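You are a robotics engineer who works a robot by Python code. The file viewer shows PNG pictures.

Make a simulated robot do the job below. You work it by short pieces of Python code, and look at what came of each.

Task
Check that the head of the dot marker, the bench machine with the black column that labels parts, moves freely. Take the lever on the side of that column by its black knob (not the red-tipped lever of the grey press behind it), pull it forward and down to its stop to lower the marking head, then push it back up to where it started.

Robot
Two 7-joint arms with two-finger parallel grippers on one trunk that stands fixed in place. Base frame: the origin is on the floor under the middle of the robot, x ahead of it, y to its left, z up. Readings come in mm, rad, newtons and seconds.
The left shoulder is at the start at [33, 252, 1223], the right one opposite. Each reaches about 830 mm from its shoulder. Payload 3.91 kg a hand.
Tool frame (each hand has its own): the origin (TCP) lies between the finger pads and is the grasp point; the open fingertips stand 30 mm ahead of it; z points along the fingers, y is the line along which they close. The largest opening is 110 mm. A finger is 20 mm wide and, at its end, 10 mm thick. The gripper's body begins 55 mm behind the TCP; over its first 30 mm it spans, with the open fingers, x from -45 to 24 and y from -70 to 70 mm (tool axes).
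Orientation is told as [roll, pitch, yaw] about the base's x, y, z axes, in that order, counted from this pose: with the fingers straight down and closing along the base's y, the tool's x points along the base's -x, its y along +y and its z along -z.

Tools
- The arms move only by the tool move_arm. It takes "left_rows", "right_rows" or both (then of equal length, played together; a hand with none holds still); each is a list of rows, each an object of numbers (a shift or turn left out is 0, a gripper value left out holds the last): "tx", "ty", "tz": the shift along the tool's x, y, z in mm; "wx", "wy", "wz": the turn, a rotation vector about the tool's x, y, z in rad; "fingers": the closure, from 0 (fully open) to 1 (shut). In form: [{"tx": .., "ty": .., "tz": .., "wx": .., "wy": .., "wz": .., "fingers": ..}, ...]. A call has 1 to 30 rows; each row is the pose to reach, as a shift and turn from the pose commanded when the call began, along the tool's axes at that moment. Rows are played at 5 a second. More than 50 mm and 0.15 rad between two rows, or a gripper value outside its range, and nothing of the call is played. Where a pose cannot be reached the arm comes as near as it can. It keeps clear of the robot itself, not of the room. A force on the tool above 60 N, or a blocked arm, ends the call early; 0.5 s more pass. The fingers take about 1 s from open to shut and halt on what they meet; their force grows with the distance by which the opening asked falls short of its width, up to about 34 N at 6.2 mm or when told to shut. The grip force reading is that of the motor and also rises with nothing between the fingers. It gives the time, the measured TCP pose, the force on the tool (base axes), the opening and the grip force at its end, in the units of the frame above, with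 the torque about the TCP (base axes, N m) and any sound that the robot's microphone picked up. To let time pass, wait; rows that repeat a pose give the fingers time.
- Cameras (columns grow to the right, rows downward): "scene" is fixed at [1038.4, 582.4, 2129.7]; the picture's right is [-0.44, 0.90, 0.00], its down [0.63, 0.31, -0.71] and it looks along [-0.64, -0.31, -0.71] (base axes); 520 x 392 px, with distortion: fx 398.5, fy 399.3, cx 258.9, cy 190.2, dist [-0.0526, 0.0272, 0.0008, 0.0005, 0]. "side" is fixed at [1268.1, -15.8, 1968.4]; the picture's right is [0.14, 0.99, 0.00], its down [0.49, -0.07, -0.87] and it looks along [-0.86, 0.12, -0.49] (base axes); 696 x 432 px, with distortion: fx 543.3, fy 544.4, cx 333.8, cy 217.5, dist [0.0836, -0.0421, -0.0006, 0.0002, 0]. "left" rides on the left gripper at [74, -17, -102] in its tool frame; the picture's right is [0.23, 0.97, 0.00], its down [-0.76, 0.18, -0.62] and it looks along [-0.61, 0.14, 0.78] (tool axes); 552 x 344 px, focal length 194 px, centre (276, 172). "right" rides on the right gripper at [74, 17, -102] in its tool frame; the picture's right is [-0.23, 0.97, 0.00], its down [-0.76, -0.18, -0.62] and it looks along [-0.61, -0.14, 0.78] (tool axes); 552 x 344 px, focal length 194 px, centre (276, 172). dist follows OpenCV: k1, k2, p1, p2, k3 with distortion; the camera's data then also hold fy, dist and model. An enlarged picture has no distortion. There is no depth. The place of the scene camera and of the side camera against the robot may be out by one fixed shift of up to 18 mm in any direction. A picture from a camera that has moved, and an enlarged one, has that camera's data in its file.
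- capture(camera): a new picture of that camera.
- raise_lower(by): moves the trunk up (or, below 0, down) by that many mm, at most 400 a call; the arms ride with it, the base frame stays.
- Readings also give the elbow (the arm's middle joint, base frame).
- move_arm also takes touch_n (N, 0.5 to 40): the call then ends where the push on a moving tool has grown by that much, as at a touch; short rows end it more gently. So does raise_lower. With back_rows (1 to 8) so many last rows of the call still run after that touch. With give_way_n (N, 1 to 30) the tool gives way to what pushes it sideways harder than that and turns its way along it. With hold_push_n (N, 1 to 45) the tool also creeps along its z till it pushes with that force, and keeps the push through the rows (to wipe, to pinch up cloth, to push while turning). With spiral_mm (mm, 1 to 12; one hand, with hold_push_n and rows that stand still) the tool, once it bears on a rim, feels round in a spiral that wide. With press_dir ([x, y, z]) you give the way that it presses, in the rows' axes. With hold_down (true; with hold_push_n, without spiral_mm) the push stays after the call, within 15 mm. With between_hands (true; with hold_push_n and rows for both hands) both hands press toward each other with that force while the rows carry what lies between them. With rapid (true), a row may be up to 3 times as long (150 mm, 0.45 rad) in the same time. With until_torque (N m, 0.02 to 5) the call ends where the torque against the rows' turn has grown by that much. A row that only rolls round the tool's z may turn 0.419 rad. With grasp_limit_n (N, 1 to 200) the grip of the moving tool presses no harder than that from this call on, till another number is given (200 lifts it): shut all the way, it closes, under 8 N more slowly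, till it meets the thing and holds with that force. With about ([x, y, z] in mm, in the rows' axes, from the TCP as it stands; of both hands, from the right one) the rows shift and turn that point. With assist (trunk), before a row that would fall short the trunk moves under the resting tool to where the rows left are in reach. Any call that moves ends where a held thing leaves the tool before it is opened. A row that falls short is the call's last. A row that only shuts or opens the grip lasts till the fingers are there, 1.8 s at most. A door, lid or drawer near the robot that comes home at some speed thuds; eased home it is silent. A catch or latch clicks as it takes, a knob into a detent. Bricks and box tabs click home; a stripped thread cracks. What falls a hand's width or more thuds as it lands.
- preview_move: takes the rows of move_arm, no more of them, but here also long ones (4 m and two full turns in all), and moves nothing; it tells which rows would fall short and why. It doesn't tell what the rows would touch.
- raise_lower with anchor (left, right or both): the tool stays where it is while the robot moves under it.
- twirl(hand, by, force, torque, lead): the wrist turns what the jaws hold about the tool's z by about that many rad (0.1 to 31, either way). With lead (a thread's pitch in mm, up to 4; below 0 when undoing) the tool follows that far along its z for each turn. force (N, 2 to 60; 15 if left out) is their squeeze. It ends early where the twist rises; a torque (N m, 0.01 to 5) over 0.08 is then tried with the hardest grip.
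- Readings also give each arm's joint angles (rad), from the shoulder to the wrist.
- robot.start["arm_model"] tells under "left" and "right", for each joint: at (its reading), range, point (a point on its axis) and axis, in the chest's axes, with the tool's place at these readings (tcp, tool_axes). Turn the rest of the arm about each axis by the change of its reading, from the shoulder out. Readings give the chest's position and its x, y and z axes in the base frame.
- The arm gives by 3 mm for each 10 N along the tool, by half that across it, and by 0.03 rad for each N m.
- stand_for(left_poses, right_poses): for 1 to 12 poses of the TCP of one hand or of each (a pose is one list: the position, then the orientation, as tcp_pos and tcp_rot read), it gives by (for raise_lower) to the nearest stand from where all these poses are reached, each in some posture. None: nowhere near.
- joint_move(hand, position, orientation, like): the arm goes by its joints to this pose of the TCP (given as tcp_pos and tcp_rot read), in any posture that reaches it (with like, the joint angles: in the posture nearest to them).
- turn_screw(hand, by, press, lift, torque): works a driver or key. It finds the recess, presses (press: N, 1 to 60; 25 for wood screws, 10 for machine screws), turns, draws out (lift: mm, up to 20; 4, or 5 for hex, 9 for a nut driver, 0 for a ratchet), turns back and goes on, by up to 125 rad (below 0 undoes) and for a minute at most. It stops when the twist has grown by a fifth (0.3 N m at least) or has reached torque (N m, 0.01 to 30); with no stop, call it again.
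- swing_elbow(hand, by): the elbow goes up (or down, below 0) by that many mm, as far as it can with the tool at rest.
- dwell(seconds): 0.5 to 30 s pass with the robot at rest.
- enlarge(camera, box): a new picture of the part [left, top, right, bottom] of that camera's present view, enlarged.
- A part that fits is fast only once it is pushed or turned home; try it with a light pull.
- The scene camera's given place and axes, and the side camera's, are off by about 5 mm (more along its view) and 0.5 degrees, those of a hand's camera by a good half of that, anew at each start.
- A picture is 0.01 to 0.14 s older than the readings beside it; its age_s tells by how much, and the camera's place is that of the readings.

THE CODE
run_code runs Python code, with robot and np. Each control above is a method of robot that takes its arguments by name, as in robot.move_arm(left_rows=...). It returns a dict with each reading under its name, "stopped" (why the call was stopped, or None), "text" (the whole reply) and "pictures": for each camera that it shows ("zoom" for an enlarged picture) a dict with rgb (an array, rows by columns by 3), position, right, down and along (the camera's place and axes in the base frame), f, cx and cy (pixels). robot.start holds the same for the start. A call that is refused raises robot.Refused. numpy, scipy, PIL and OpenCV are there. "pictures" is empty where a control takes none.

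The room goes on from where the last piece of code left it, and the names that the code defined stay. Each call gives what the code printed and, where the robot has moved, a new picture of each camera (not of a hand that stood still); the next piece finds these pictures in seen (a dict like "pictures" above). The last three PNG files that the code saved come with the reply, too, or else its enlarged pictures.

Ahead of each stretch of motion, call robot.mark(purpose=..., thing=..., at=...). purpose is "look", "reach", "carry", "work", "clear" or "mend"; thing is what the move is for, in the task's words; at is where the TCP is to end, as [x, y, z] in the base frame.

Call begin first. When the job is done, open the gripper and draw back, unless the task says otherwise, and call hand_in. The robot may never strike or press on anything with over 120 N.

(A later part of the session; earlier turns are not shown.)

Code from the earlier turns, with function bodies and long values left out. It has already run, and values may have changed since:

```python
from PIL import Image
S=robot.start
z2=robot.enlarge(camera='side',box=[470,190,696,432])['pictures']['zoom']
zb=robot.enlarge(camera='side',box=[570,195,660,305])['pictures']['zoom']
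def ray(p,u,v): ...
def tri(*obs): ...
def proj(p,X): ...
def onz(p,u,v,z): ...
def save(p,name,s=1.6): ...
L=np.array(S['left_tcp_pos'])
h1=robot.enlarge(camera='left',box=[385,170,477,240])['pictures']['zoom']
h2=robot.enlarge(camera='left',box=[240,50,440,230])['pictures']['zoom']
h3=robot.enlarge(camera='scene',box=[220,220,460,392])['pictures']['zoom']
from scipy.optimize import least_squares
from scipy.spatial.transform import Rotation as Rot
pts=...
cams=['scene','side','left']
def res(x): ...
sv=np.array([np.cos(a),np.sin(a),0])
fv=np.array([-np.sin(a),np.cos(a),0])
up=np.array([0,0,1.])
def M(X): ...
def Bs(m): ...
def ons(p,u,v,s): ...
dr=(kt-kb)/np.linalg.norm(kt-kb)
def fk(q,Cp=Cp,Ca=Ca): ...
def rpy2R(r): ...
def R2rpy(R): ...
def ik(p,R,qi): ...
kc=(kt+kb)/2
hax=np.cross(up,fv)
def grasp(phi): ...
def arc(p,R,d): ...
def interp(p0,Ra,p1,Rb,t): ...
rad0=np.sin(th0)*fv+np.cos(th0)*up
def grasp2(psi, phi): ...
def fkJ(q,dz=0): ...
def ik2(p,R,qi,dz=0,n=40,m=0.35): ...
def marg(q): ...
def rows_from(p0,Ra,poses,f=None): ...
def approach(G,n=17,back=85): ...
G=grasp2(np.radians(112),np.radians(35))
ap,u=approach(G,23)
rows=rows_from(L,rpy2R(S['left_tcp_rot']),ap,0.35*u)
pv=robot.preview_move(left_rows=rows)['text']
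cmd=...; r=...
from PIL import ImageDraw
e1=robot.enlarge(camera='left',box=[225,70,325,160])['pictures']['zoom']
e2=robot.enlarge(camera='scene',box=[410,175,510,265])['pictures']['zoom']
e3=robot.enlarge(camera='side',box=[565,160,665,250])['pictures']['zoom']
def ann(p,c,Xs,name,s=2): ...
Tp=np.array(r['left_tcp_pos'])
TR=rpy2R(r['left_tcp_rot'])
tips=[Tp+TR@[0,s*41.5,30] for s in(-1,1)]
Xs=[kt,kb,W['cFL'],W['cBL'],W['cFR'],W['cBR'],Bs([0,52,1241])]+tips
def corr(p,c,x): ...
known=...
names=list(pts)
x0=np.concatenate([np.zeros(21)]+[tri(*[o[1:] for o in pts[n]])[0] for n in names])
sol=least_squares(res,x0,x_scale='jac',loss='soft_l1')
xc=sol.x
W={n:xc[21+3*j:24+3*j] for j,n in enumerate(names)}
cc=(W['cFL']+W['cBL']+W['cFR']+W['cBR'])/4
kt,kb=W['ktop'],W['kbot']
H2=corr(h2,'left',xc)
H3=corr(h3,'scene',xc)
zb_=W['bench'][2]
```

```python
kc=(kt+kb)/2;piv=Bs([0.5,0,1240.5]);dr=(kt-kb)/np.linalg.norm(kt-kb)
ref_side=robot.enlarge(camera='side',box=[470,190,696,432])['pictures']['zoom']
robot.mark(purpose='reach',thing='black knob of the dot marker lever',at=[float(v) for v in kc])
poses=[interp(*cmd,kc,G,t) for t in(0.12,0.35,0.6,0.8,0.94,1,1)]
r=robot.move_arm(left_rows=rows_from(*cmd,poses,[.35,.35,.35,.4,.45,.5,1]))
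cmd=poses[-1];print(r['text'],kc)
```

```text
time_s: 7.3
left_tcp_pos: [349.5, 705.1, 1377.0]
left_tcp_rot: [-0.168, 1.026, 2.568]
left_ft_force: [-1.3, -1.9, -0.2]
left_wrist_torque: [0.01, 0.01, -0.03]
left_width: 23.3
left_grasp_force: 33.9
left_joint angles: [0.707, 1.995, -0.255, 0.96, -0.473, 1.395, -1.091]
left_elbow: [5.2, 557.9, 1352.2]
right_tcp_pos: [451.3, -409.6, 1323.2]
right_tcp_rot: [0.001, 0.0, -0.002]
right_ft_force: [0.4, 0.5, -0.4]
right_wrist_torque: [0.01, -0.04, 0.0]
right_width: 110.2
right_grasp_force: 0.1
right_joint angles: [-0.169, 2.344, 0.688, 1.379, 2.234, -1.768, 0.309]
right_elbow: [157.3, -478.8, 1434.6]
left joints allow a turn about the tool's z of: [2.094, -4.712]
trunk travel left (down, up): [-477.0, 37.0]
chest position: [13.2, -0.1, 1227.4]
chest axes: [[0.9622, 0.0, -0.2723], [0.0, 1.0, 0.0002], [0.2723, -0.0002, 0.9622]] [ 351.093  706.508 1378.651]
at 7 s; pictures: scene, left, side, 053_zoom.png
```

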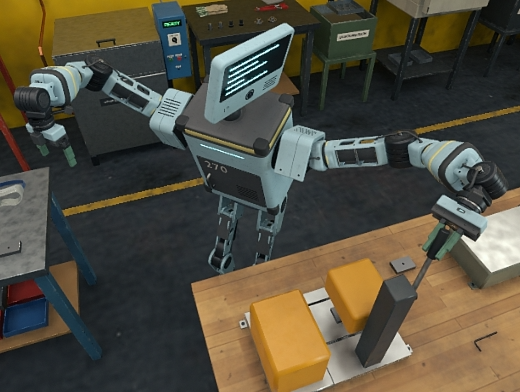

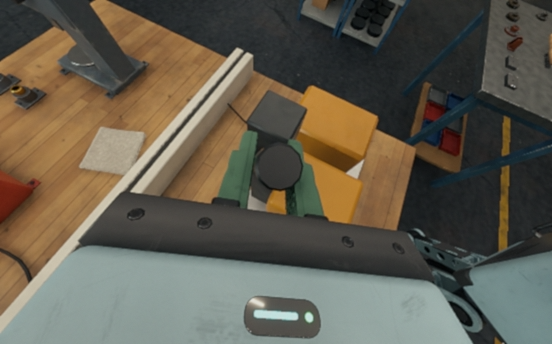

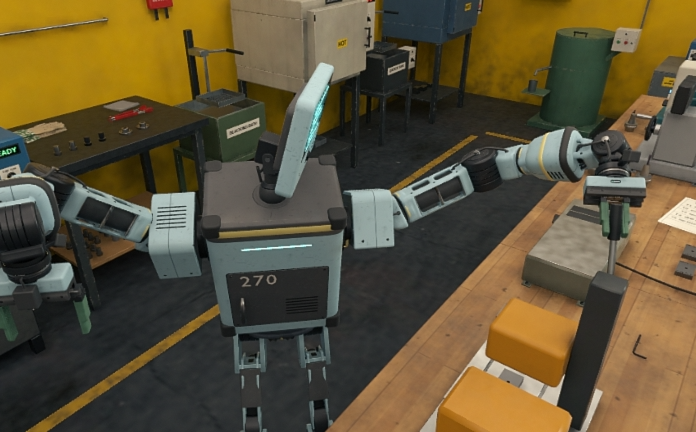

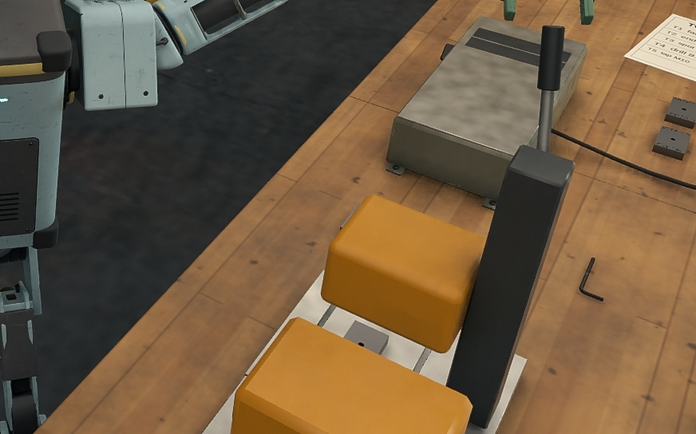

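```python
g0=(np.array(r['left_tcp_pos']),rpy2R(r['left_tcp_rot']))
def state(r):
    p=np.array(r['left_tcp_pos']);d=p-piv;th=np.arctan2(d@fv,d[2]);d0=g0[0]-piv
    rad=np.sin(th)*fv+np.cos(th)*up;tan=np.cross(hax,rad);F=np.array(r['left_ft_force'])
    ang=np.degrees(th-np.arctan2(d0@fv,d0[2]))
    print('ang %.1f  rot %.1f R %.1f s %.1f Ftan %.1f Frad %.1f Fs %.1f'%(ang,np.degrees(Rot.from_matrix(rpy2R(r['left_tcp_rot'])@g0[1].T).as_rotvec()@hax),d@rad,d@sv,F@tan,F@rad,F@sv),r['left_wrist_torque'],r['left_width'],r['stopped'])
    return ang
state(r)
robot.mark(purpose='work',thing='dot marker lever: pull forward and down to its stop',at=[float(v) for v in arc(kc,G,np.radians(40))[0]])
poses=[arc(kc,G,np.radians(d)) for d in np.arange(2,40.1,2)]
r=robot.move_arm(left_rows=rows_from(*cmd,poses),touch_n=18)
print(r['text']);state(r)
if not r['stopped']:cmd=poses[-1]
```

```text
ang 0.0  rot 0.0 R 140.7 s 99.2 Ftan 2.2 Frad 0.4 Fs -0.4 [0.01, 0.01, -0.03] 23.3 None
time_s: 11.8
left_tcp_pos: [293.0, 648.8, 1323.6]
left_tcp_rot: [-1.318, 0.816, 1.608]
left_ft_force: [0.5, 1.4, 0.6]
left_wrist_torque: [0.01, -0.08, -0.26]
left_width: 23.3
left_grasp_force: 34.8
left_joint angles: [1.733, 2.225, -1.136, 1.778, -0.541, 0.735, -1.581]
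left_elbow: [-147.0, 533.9, 1256.0]
right_tcp_pos: [449.4, -407.8, 1324.3]
right_tcp_rot: [0.001, 0.0, -0.002]
right_ft_force: [0.2, 0.0, -0.5]
right_wrist_torque: [0.0, 0.0, -0.02]
right_width: 110.2
right_grasp_force: 0.1
right_joint angles: [-0.169, 2.344, 0.688, 1.379, 2.234, -1.768, 0.309]
right_elbow: [157.3, -478.8, 1434.6]
left joints allow a turn about the tool's z of: [1.745, -5.585]
trunk travel left (down, up): [-477.0, 37.0]
chest position: [13.2, 1.2, 1228.8]
chest axes: [[0.9621, -0.0001, -0.2726], [0.0, 1.0, -0.0005], [0.2726, 0.0005, 0.9621]]
ang 39.8  rot 39.8 R 141.0 s 99.4 Ftan -1.3 Frad -0.7 Fs 0.6 [0.01, -0.08, -0.26] 23.3 None
at 12 s; pictures: scene, left, side
```

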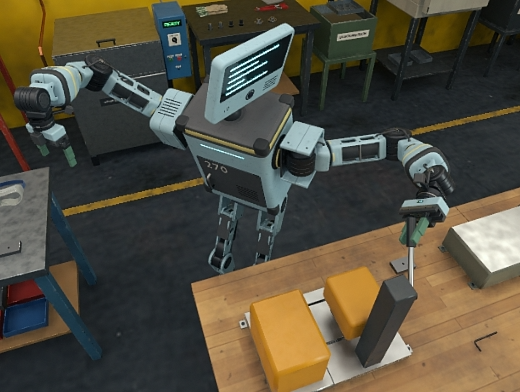

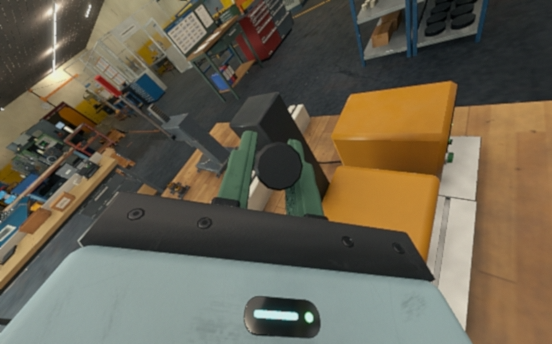

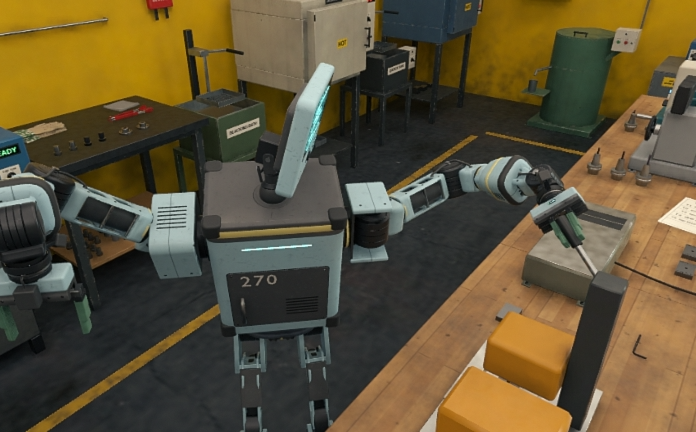

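```python
poses=[arc(kc,G,np.radians(d)) for d in np.arange(42,100.1,2)]
rows=rows_from(*cmd,poses)
pv=robot.preview_move(left_rows=rows)['text'];print(pv)
if 'every row' not in pv: poses=poses[:25];rows=rows[:25]
robot.mark(purpose='work',thing='dot marker lever: pull forward and down to its stop',at=[float(v) for v in poses[-1][0]])
r=robot.move_arm(left_rows=rows,touch_n=9)
print(r['text']);state(r)
if not r['stopped']:cmd=poses[-1]
```

```text
every row is in reach
time_s: 14.8
left_tcp_pos: [279.5, 633.6, 1279.6]
left_tcp_rot: [-1.622, 0.535, 1.412]
left_ft_force: [2.4, 2.3, 0.1]
left_wrist_torque: [-0.12, 0.62, -0.14]
left_width: 23.2
left_grasp_force: 34.0
left_joint angles: [2.147, 2.318, -1.48, 1.936, -0.559, 0.616, -2.019]
left_elbow: [-162.3, 517.5, 1163.7]
right_tcp_pos: [449.9, -408.0, 1323.9]
right_tcp_rot: [0.001, 0.0, -0.002]
right_ft_force: [-0.8, 0.2, -0.8]
right_wrist_torque: [0.02, 0.03, 0.01]
right_width: 110.2
right_grasp_force: 0.0
right_joint angles: [-0.169, 2.344, 0.688, 1.379, 2.234, -1.768, 0.309]
right_elbow: [157.3, -478.8, 1434.6]
left joints allow a turn about the tool's z of: [1.396, -6.283]
trunk travel left (down, up): [-477.0, 37.0]
chest position: [13.7, 1.0, 1228.8]
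chest axes: [[0.962, -0.0001, -0.2731], [0.0, 1.0, -0.0003], [0.2731, 0.0003, 0.962]]
stopped in row 12 (left hand): the force on the tool changed by as much as was asked; the commanded pose now lies on the row's line, as far along as the tool got
ang 59.7  rot 60.8 R 139.8 s 98.2 Ftan -1.0 Frad -3.2 Fs -0.1 [-0.12, 0.62, -0.14] 23.2 stopped in row 12 (left hand): the force on the tool changed by as much as was asked; the commanded pose now lies on the row's line, as far along as the tool got
at 15 s; pictures: scene, left, side
```

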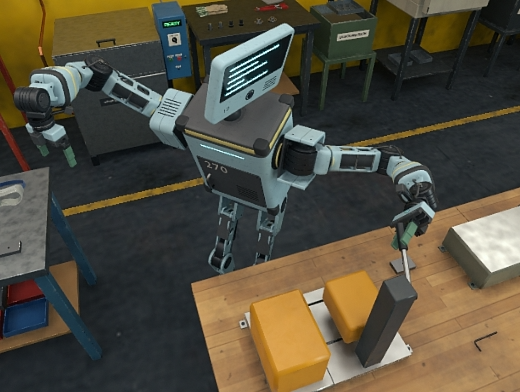

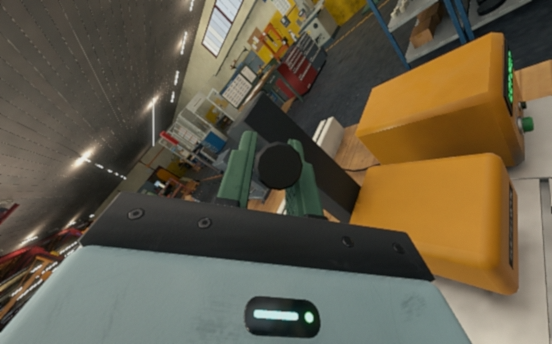

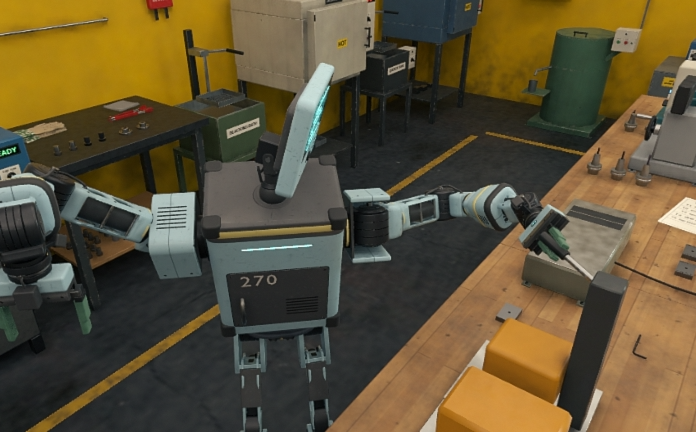

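```python
a_now=60.0
cmd=arc(kc,G,np.radians(a_now))
poses=[arc(kc,G,np.radians(a_now+d)) for d in(0.5,1.0,1.5)]
robot.mark(purpose='work',thing='dot marker lever: seat it against its stop',at=[float(v) for v in poses[-1][0]])
b0=robot.enlarge(camera='side',box=[470,210,640,400])['pictures']['zoom']
r=robot.move_arm(left_rows=rows_from(*cmd,poses),touch_n=25)
print(r['text']);state(r)
if not r['stopped']:cmd=poses[-1]
b1=robot.enlarge(camera='side',box=[470,210,640,400])['pictures']['zoom']
```

```text
time_s: 15.7
left_tcp_pos: [279.5, 633.6, 1279.6]
left_tcp_rot: [-1.626, 0.527, 1.406]
left_ft_force: [4.8, 7.1, 11.9]
left_wrist_torque: [-0.49, 1.17, -0.4]
left_width: 23.4
left_grasp_force: 33.6
left_joint angles: [2.159, 2.318, -1.487, 1.934, -0.559, 0.62, -2.032]
left_elbow: [-161.7, 516.1, 1160.0]
right_tcp_pos: [450.9, -408.8, 1323.2]
right_tcp_rot: [0.001, 0.0, -0.002]
right_ft_force: [-0.1, -1.0, 0.1]
right_wrist_torque: [-0.02, -0.03, 0.02]
right_width: 110.2
right_grasp_force: 0.0
right_joint angles: [-0.169, 2.344, 0.688, 1.379, 2.234, -1.768, 0.309]
right_elbow: [157.3, -478.8, 1434.6]
left joints allow a turn about the tool's z of: [1.396, -6.283]
trunk travel left (down, up): [-477.0, 37.0]
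chest position: [13.5, 0.2, 1228.7]
chest axes: [[0.9622, 0.0, -0.2724], [0.0, 1.0, 0.0], [0.2724, 0.0, 0.9622]]
ang 59.7  rot 61.3 R 139.8 s 98.2 Ftan -13.8 Frad -4.8 Fs 1.6 [-0.49, 1.17, -0.4] 23.4 None
at 16 s; pictures: scene, side, 061_zoom.png, 063_zoom.png
```

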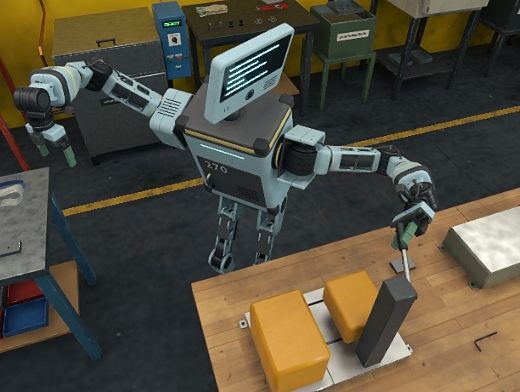

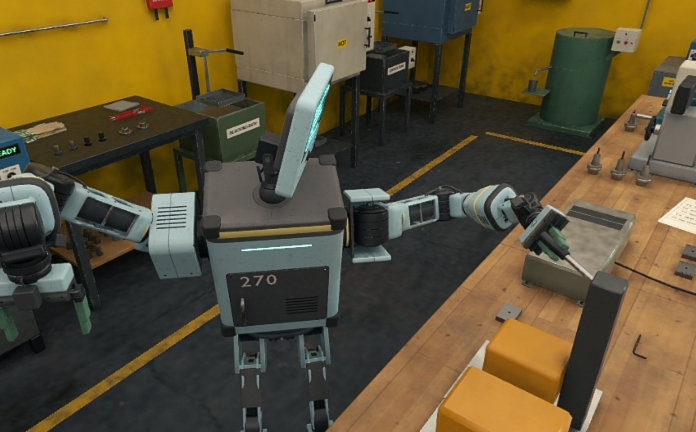

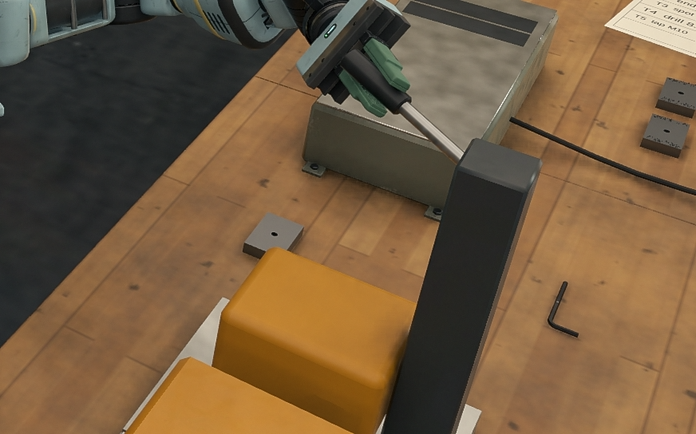

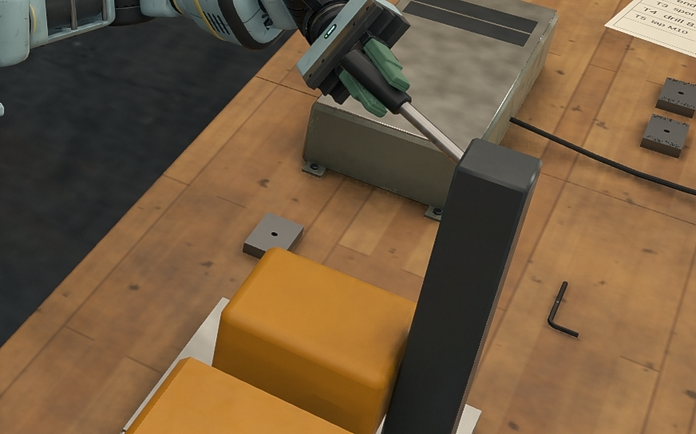

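```python
n=22
w=np.minimum(1,np.minimum(np.arange(1,n+1)/3.,np.arange(n,0,-1)/6.));uu=np.cumsum(w)/w.sum()
poses=[arc(kc,G,np.radians(61.5*(1-k))) for k in uu]
robot.mark(purpose='work',thing='dot marker lever: push back up to where it started',at=[float(v) for v in kc])
r=robot.move_arm(left_rows=rows_from(*cmd,poses))
print(r['text']);state(r)
if not r['stopped']:cmd=poses[-1]
now=robot.enlarge(camera='side',box=[470,190,696,432])['pictures']['zoom']
n3=robot.enlarge(camera='side',box=[570,195,660,305])['pictures']['zoom']
Image.fromarray(np.hstack([z2['rgb'],now['rgb']]).astype('uint8')).save('c1.png')
Image.fromarray(np.hstack([zb['rgb'],n3['rgb']]).astype('uint8')).save('c2.png')
```

```text
time_s: 20.3
left_tcp_pos: [347.8, 702.2, 1377.7]
left_tcp_rot: [-0.228, 1.03, 2.505]
left_ft_force: [-5.1, -2.7, -8.8]
left_wrist_torque: [0.2, 0.14, -0.43]
left_width: 23.0
left_grasp_force: 33.9
left_joint angles: [0.782, 1.981, -0.279, 1.005, -0.515, 1.377, -1.091]
left_elbow: [-5.5, 560.0, 1348.4]
right_tcp_pos: [450.9, -407.5, 1324.0]
right_tcp_rot: [0.001, 0.0, -0.002]
right_ft_force: [0.0, -0.3, 0.1]
right_wrist_torque: [-0.01, 0.01, 0.0]
right_width: 110.2
right_grasp_force: 0.1
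right_joint angles: [-0.169, 2.344, 0.688, 1.379, 2.234, -1.768, 0.309]
right_elbow: [157.3, -478.8, 1434.6]
left joints allow a turn about the tool's z of: [2.094, -4.712]
trunk travel left (down, up): [-477.0, 37.0]
chest position: [12.6, 1.2, 1228.9]
chest axes: [[0.9621, -0.0002, -0.2726], [0.0, 1.0, -0.0006], [0.2726, 0.0006, 0.9621]]
ang 1.2  rot 1.8 R 142.2 s 98.4 Ftan 7.6 Frad -7.0 Fs 1.7 [0.2, 0.14, -0.43] 23.0 None
at 20 s; pictures: scene, left, side, c1.png, c2.png
```

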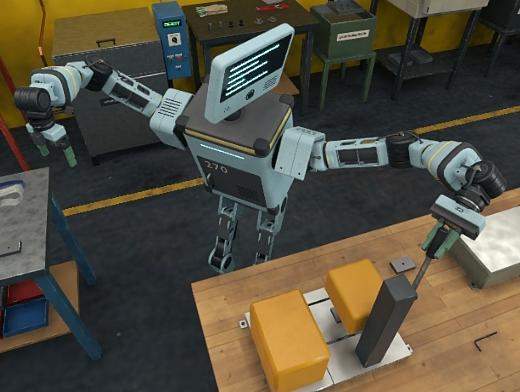

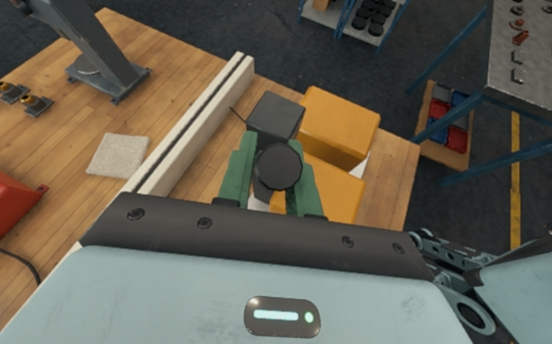

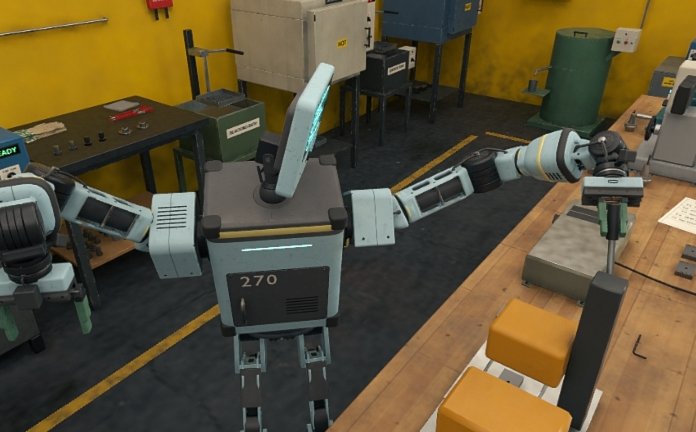

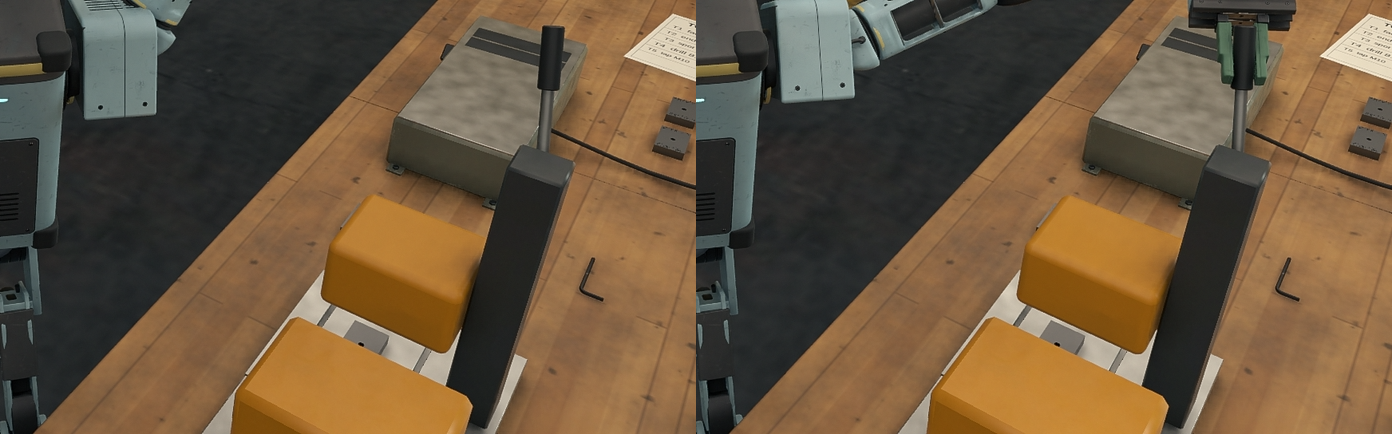

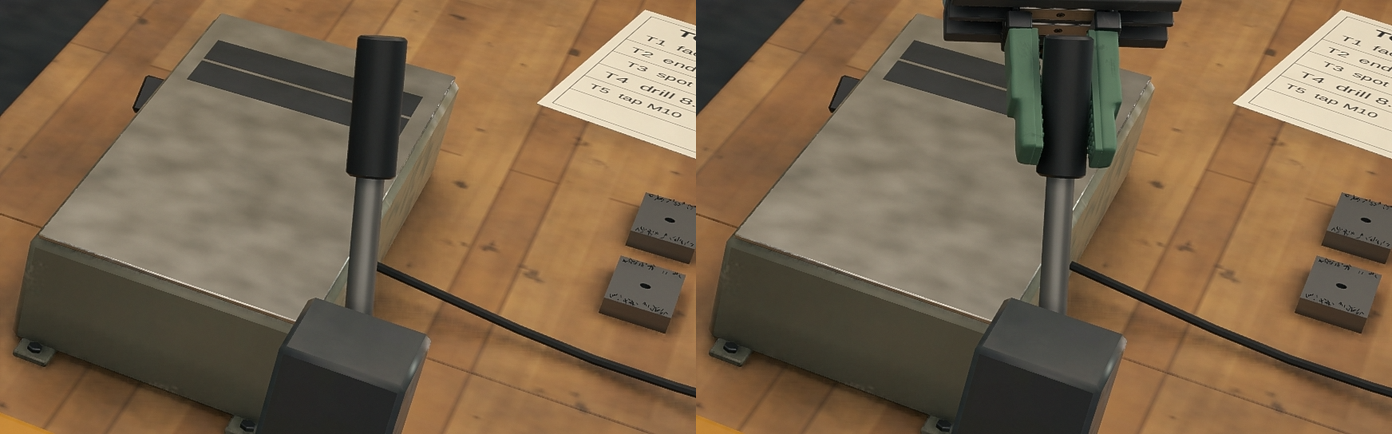

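```python
poses=[]
for k in(0.4,0.8,1):
    p_,R_=arc(kc,G,np.radians(-1.6*k));poses.append((p_-rad0*1.0*k,R_))
r=robot.move_arm(left_rows=rows_from(*cmd,poses));cmd=poses[-1]
state(r);print(r['left_tcp_pos'])
n3=robot.enlarge(camera='side',box=[570,195,660,305])['pictures']['zoom']
Image.fromarray(np.hstack([zb['rgb'],n3['rgb']]).astype('uint8')).save('c2.png')
def rodx(p):
    a=np.asarray(p['rgb']).astype(float)[182:200,335:405].mean((0,2));g=np.gradient(a);return 335+g.argmin(),335+g.argmax()
print(rodx(zb),rodx(n3))
```

```text
ang -0.3  rot 0.6 R 140.3 s 98.9 Ftan 6.4 Frad -3.1 Fs 0.3 [0.16, 0.16, -0.55] 23.0 None
[350.2, 705.4, 1376.8]
(np.int64(355), np.int64(383)) (np.int64(354), np.int64(382))
at 21 s; pictures: scene, side, c2.png
```

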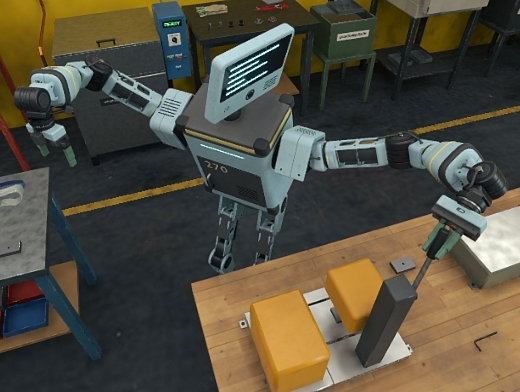

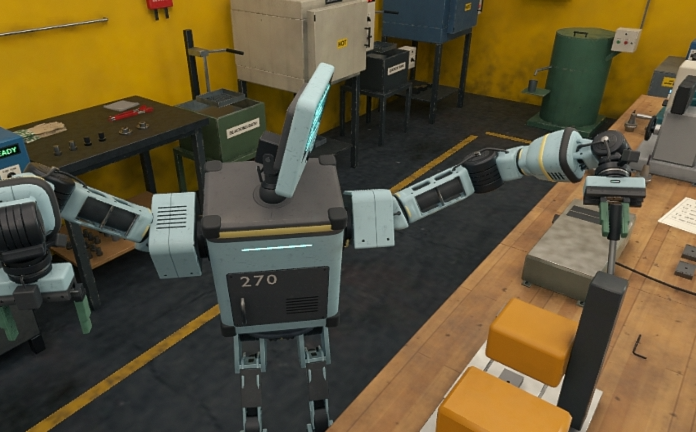

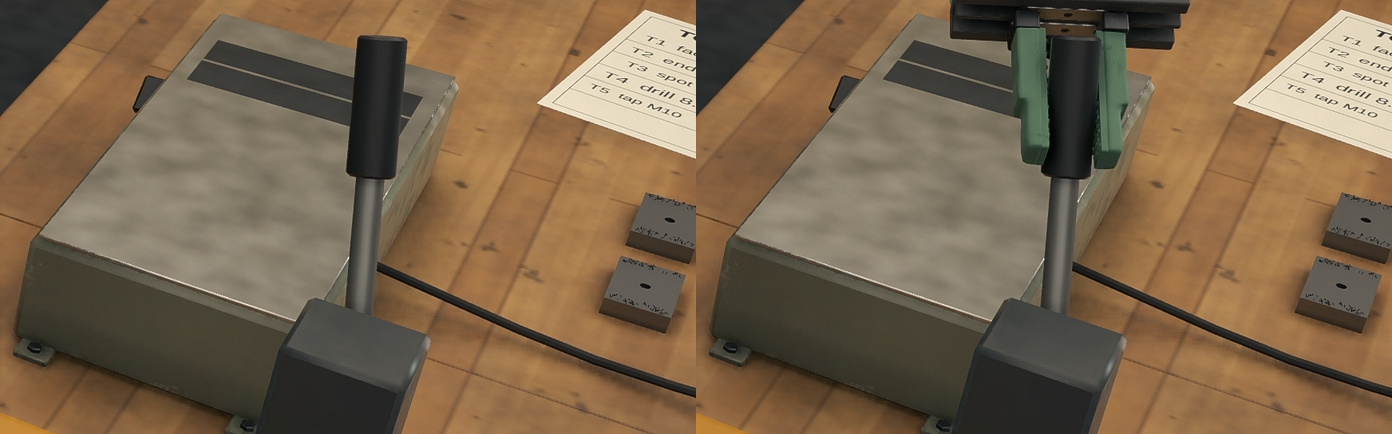

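```python
p_,R_=cmd;z_=R_[:,2]
offs=[(0,0),(0,0),(0,0),(8,0),(28,0),(54,0),(80,3),(102,16),(118,38),(128,60),(133,74),(135,80)]
poses=[(p_-z_*b+np.array([0,-c,0]),R_) for b,c in offs]
rows=rows_from(*cmd,poses,[.7,.5,.3,.15,0,0,0,0,0,0,0,0])
pv=robot.preview_move(left_rows=rows)['text'];print(pv)
if 'every row' in pv:
    robot.mark(purpose='clear',thing='black knob of the dot marker lever',at=[float(v) for v in poses[-1][0]])
    r=robot.move_arm(left_rows=rows);cmd=poses[-1];print(r['text'])
    now=robot.enlarge(camera='side',box=[470,190,696,432])['pictures']['zoom']
    n3=robot.enlarge(camera='side',box=[570,195,660,305])['pictures']['zoom']
    Image.fromarray(np.hstack([z2['rgb'],now['rgb']]).astype('uint8')).save('c1.png')
    Image.fromarray(np.hstack([zb['rgb'],n3['rgb']]).astype('uint8')).save('c2.png')
    print(rodx(zb),rodx(n3))
```

```text
every row is in reach
time_s: 25.4
left_tcp_pos: [243.5, 668.4, 1446.1]
left_tcp_rot: [-0.187, 1.026, 2.56]
left_ft_force: [0.4, 0.7, 0.5]
left_wrist_torque: [0.04, 0.01, 0.01]
left_width: 109.6
left_grasp_force: 0.0
left_joint angles: [1.089, 2.15, -0.384, 1.117, -0.524, 1.546, -0.93]
left_elbow: [-73.3, 535.5, 1361.6]
right_tcp_pos: [450.6, -408.7, 1323.3]
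right_tcp_rot: [0.001, 0.0, -0.002]
right_ft_force: [-0.2, 0.6, -0.5]
right_wrist_torque: [0.02, 0.04, -0.01]
right_width: 110.2
right_grasp_force: 0.1
right_joint angles: [-0.169, 2.344, 0.688, 1.379, 2.234, -1.768, 0.309]
right_elbow: [155.9, -478.1, 1434.8]
left joints allow a turn about the tool's z of: [2.269, -4.363]
trunk travel left (down, up): [-477.0, 37.0]
chest position: [13.2, -1.0, 1228.7]
chest axes: [[0.9622, 0.0, -0.2725], [0.0, 1.0, 0.0], [0.2725, 0.0, 0.9622]]
(np.int64(355), np.int64(383)) (np.int64(354), np.int64(382))
at 25 s; pictures: scene, left, side, c1.png, c2.png
```

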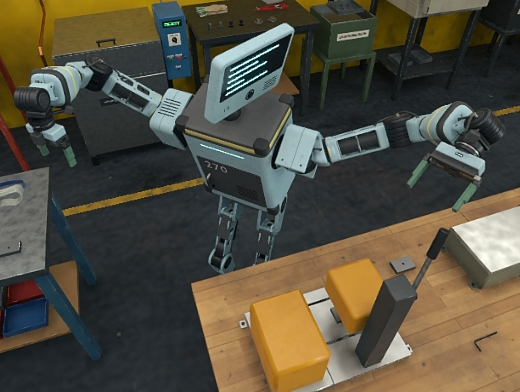

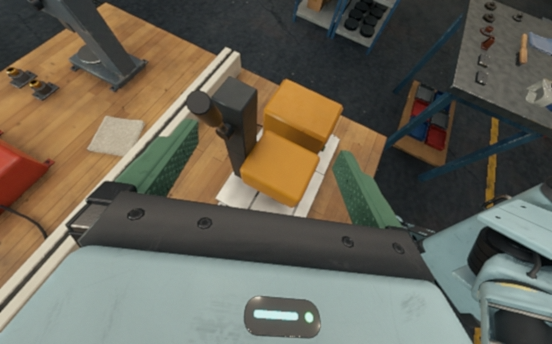

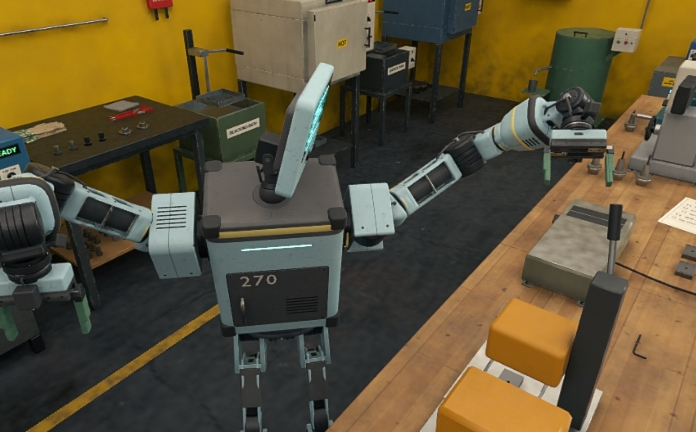

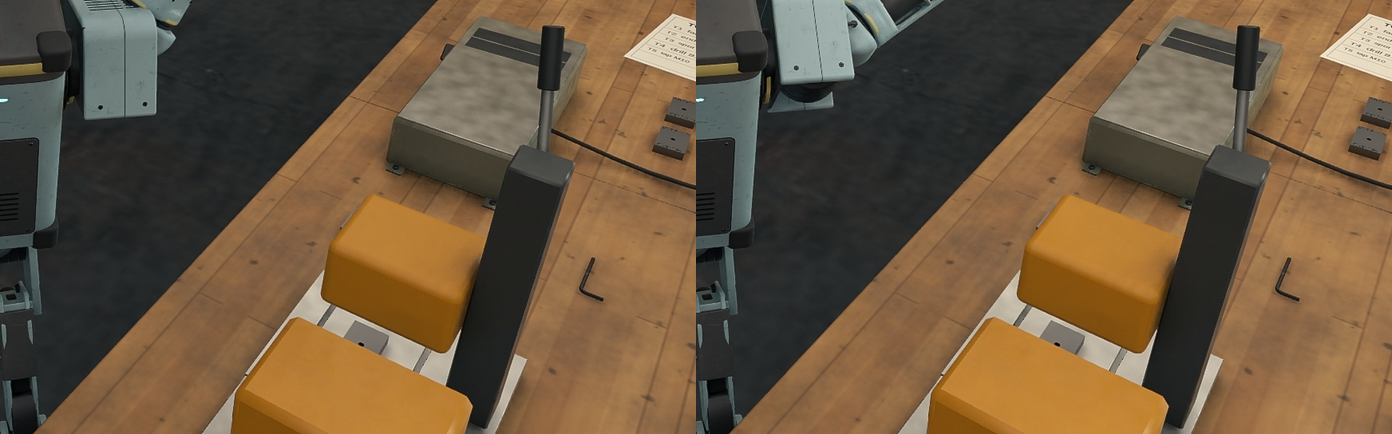

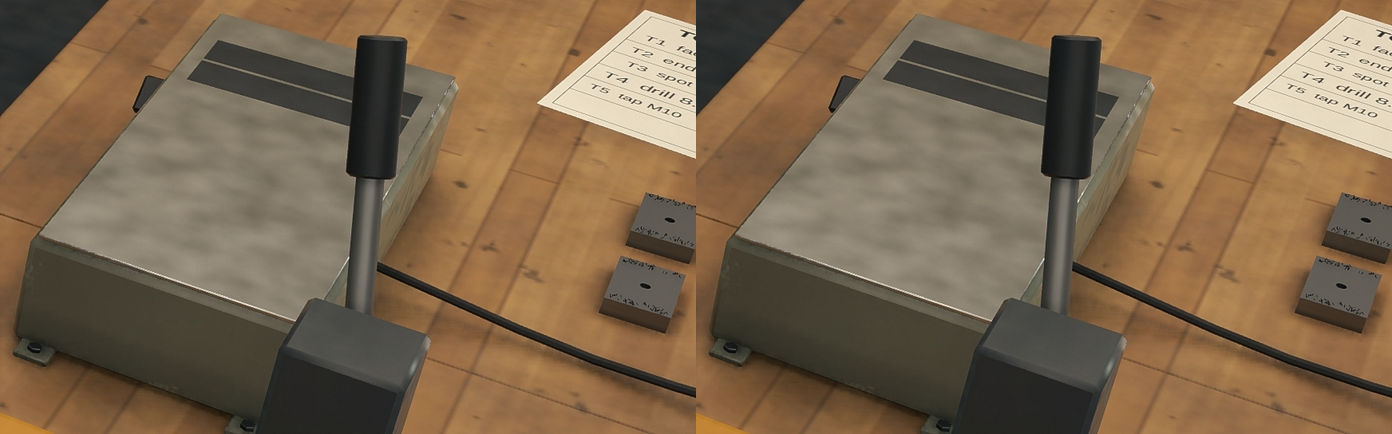

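Request:
hand_in()

```text
Handed in.
```

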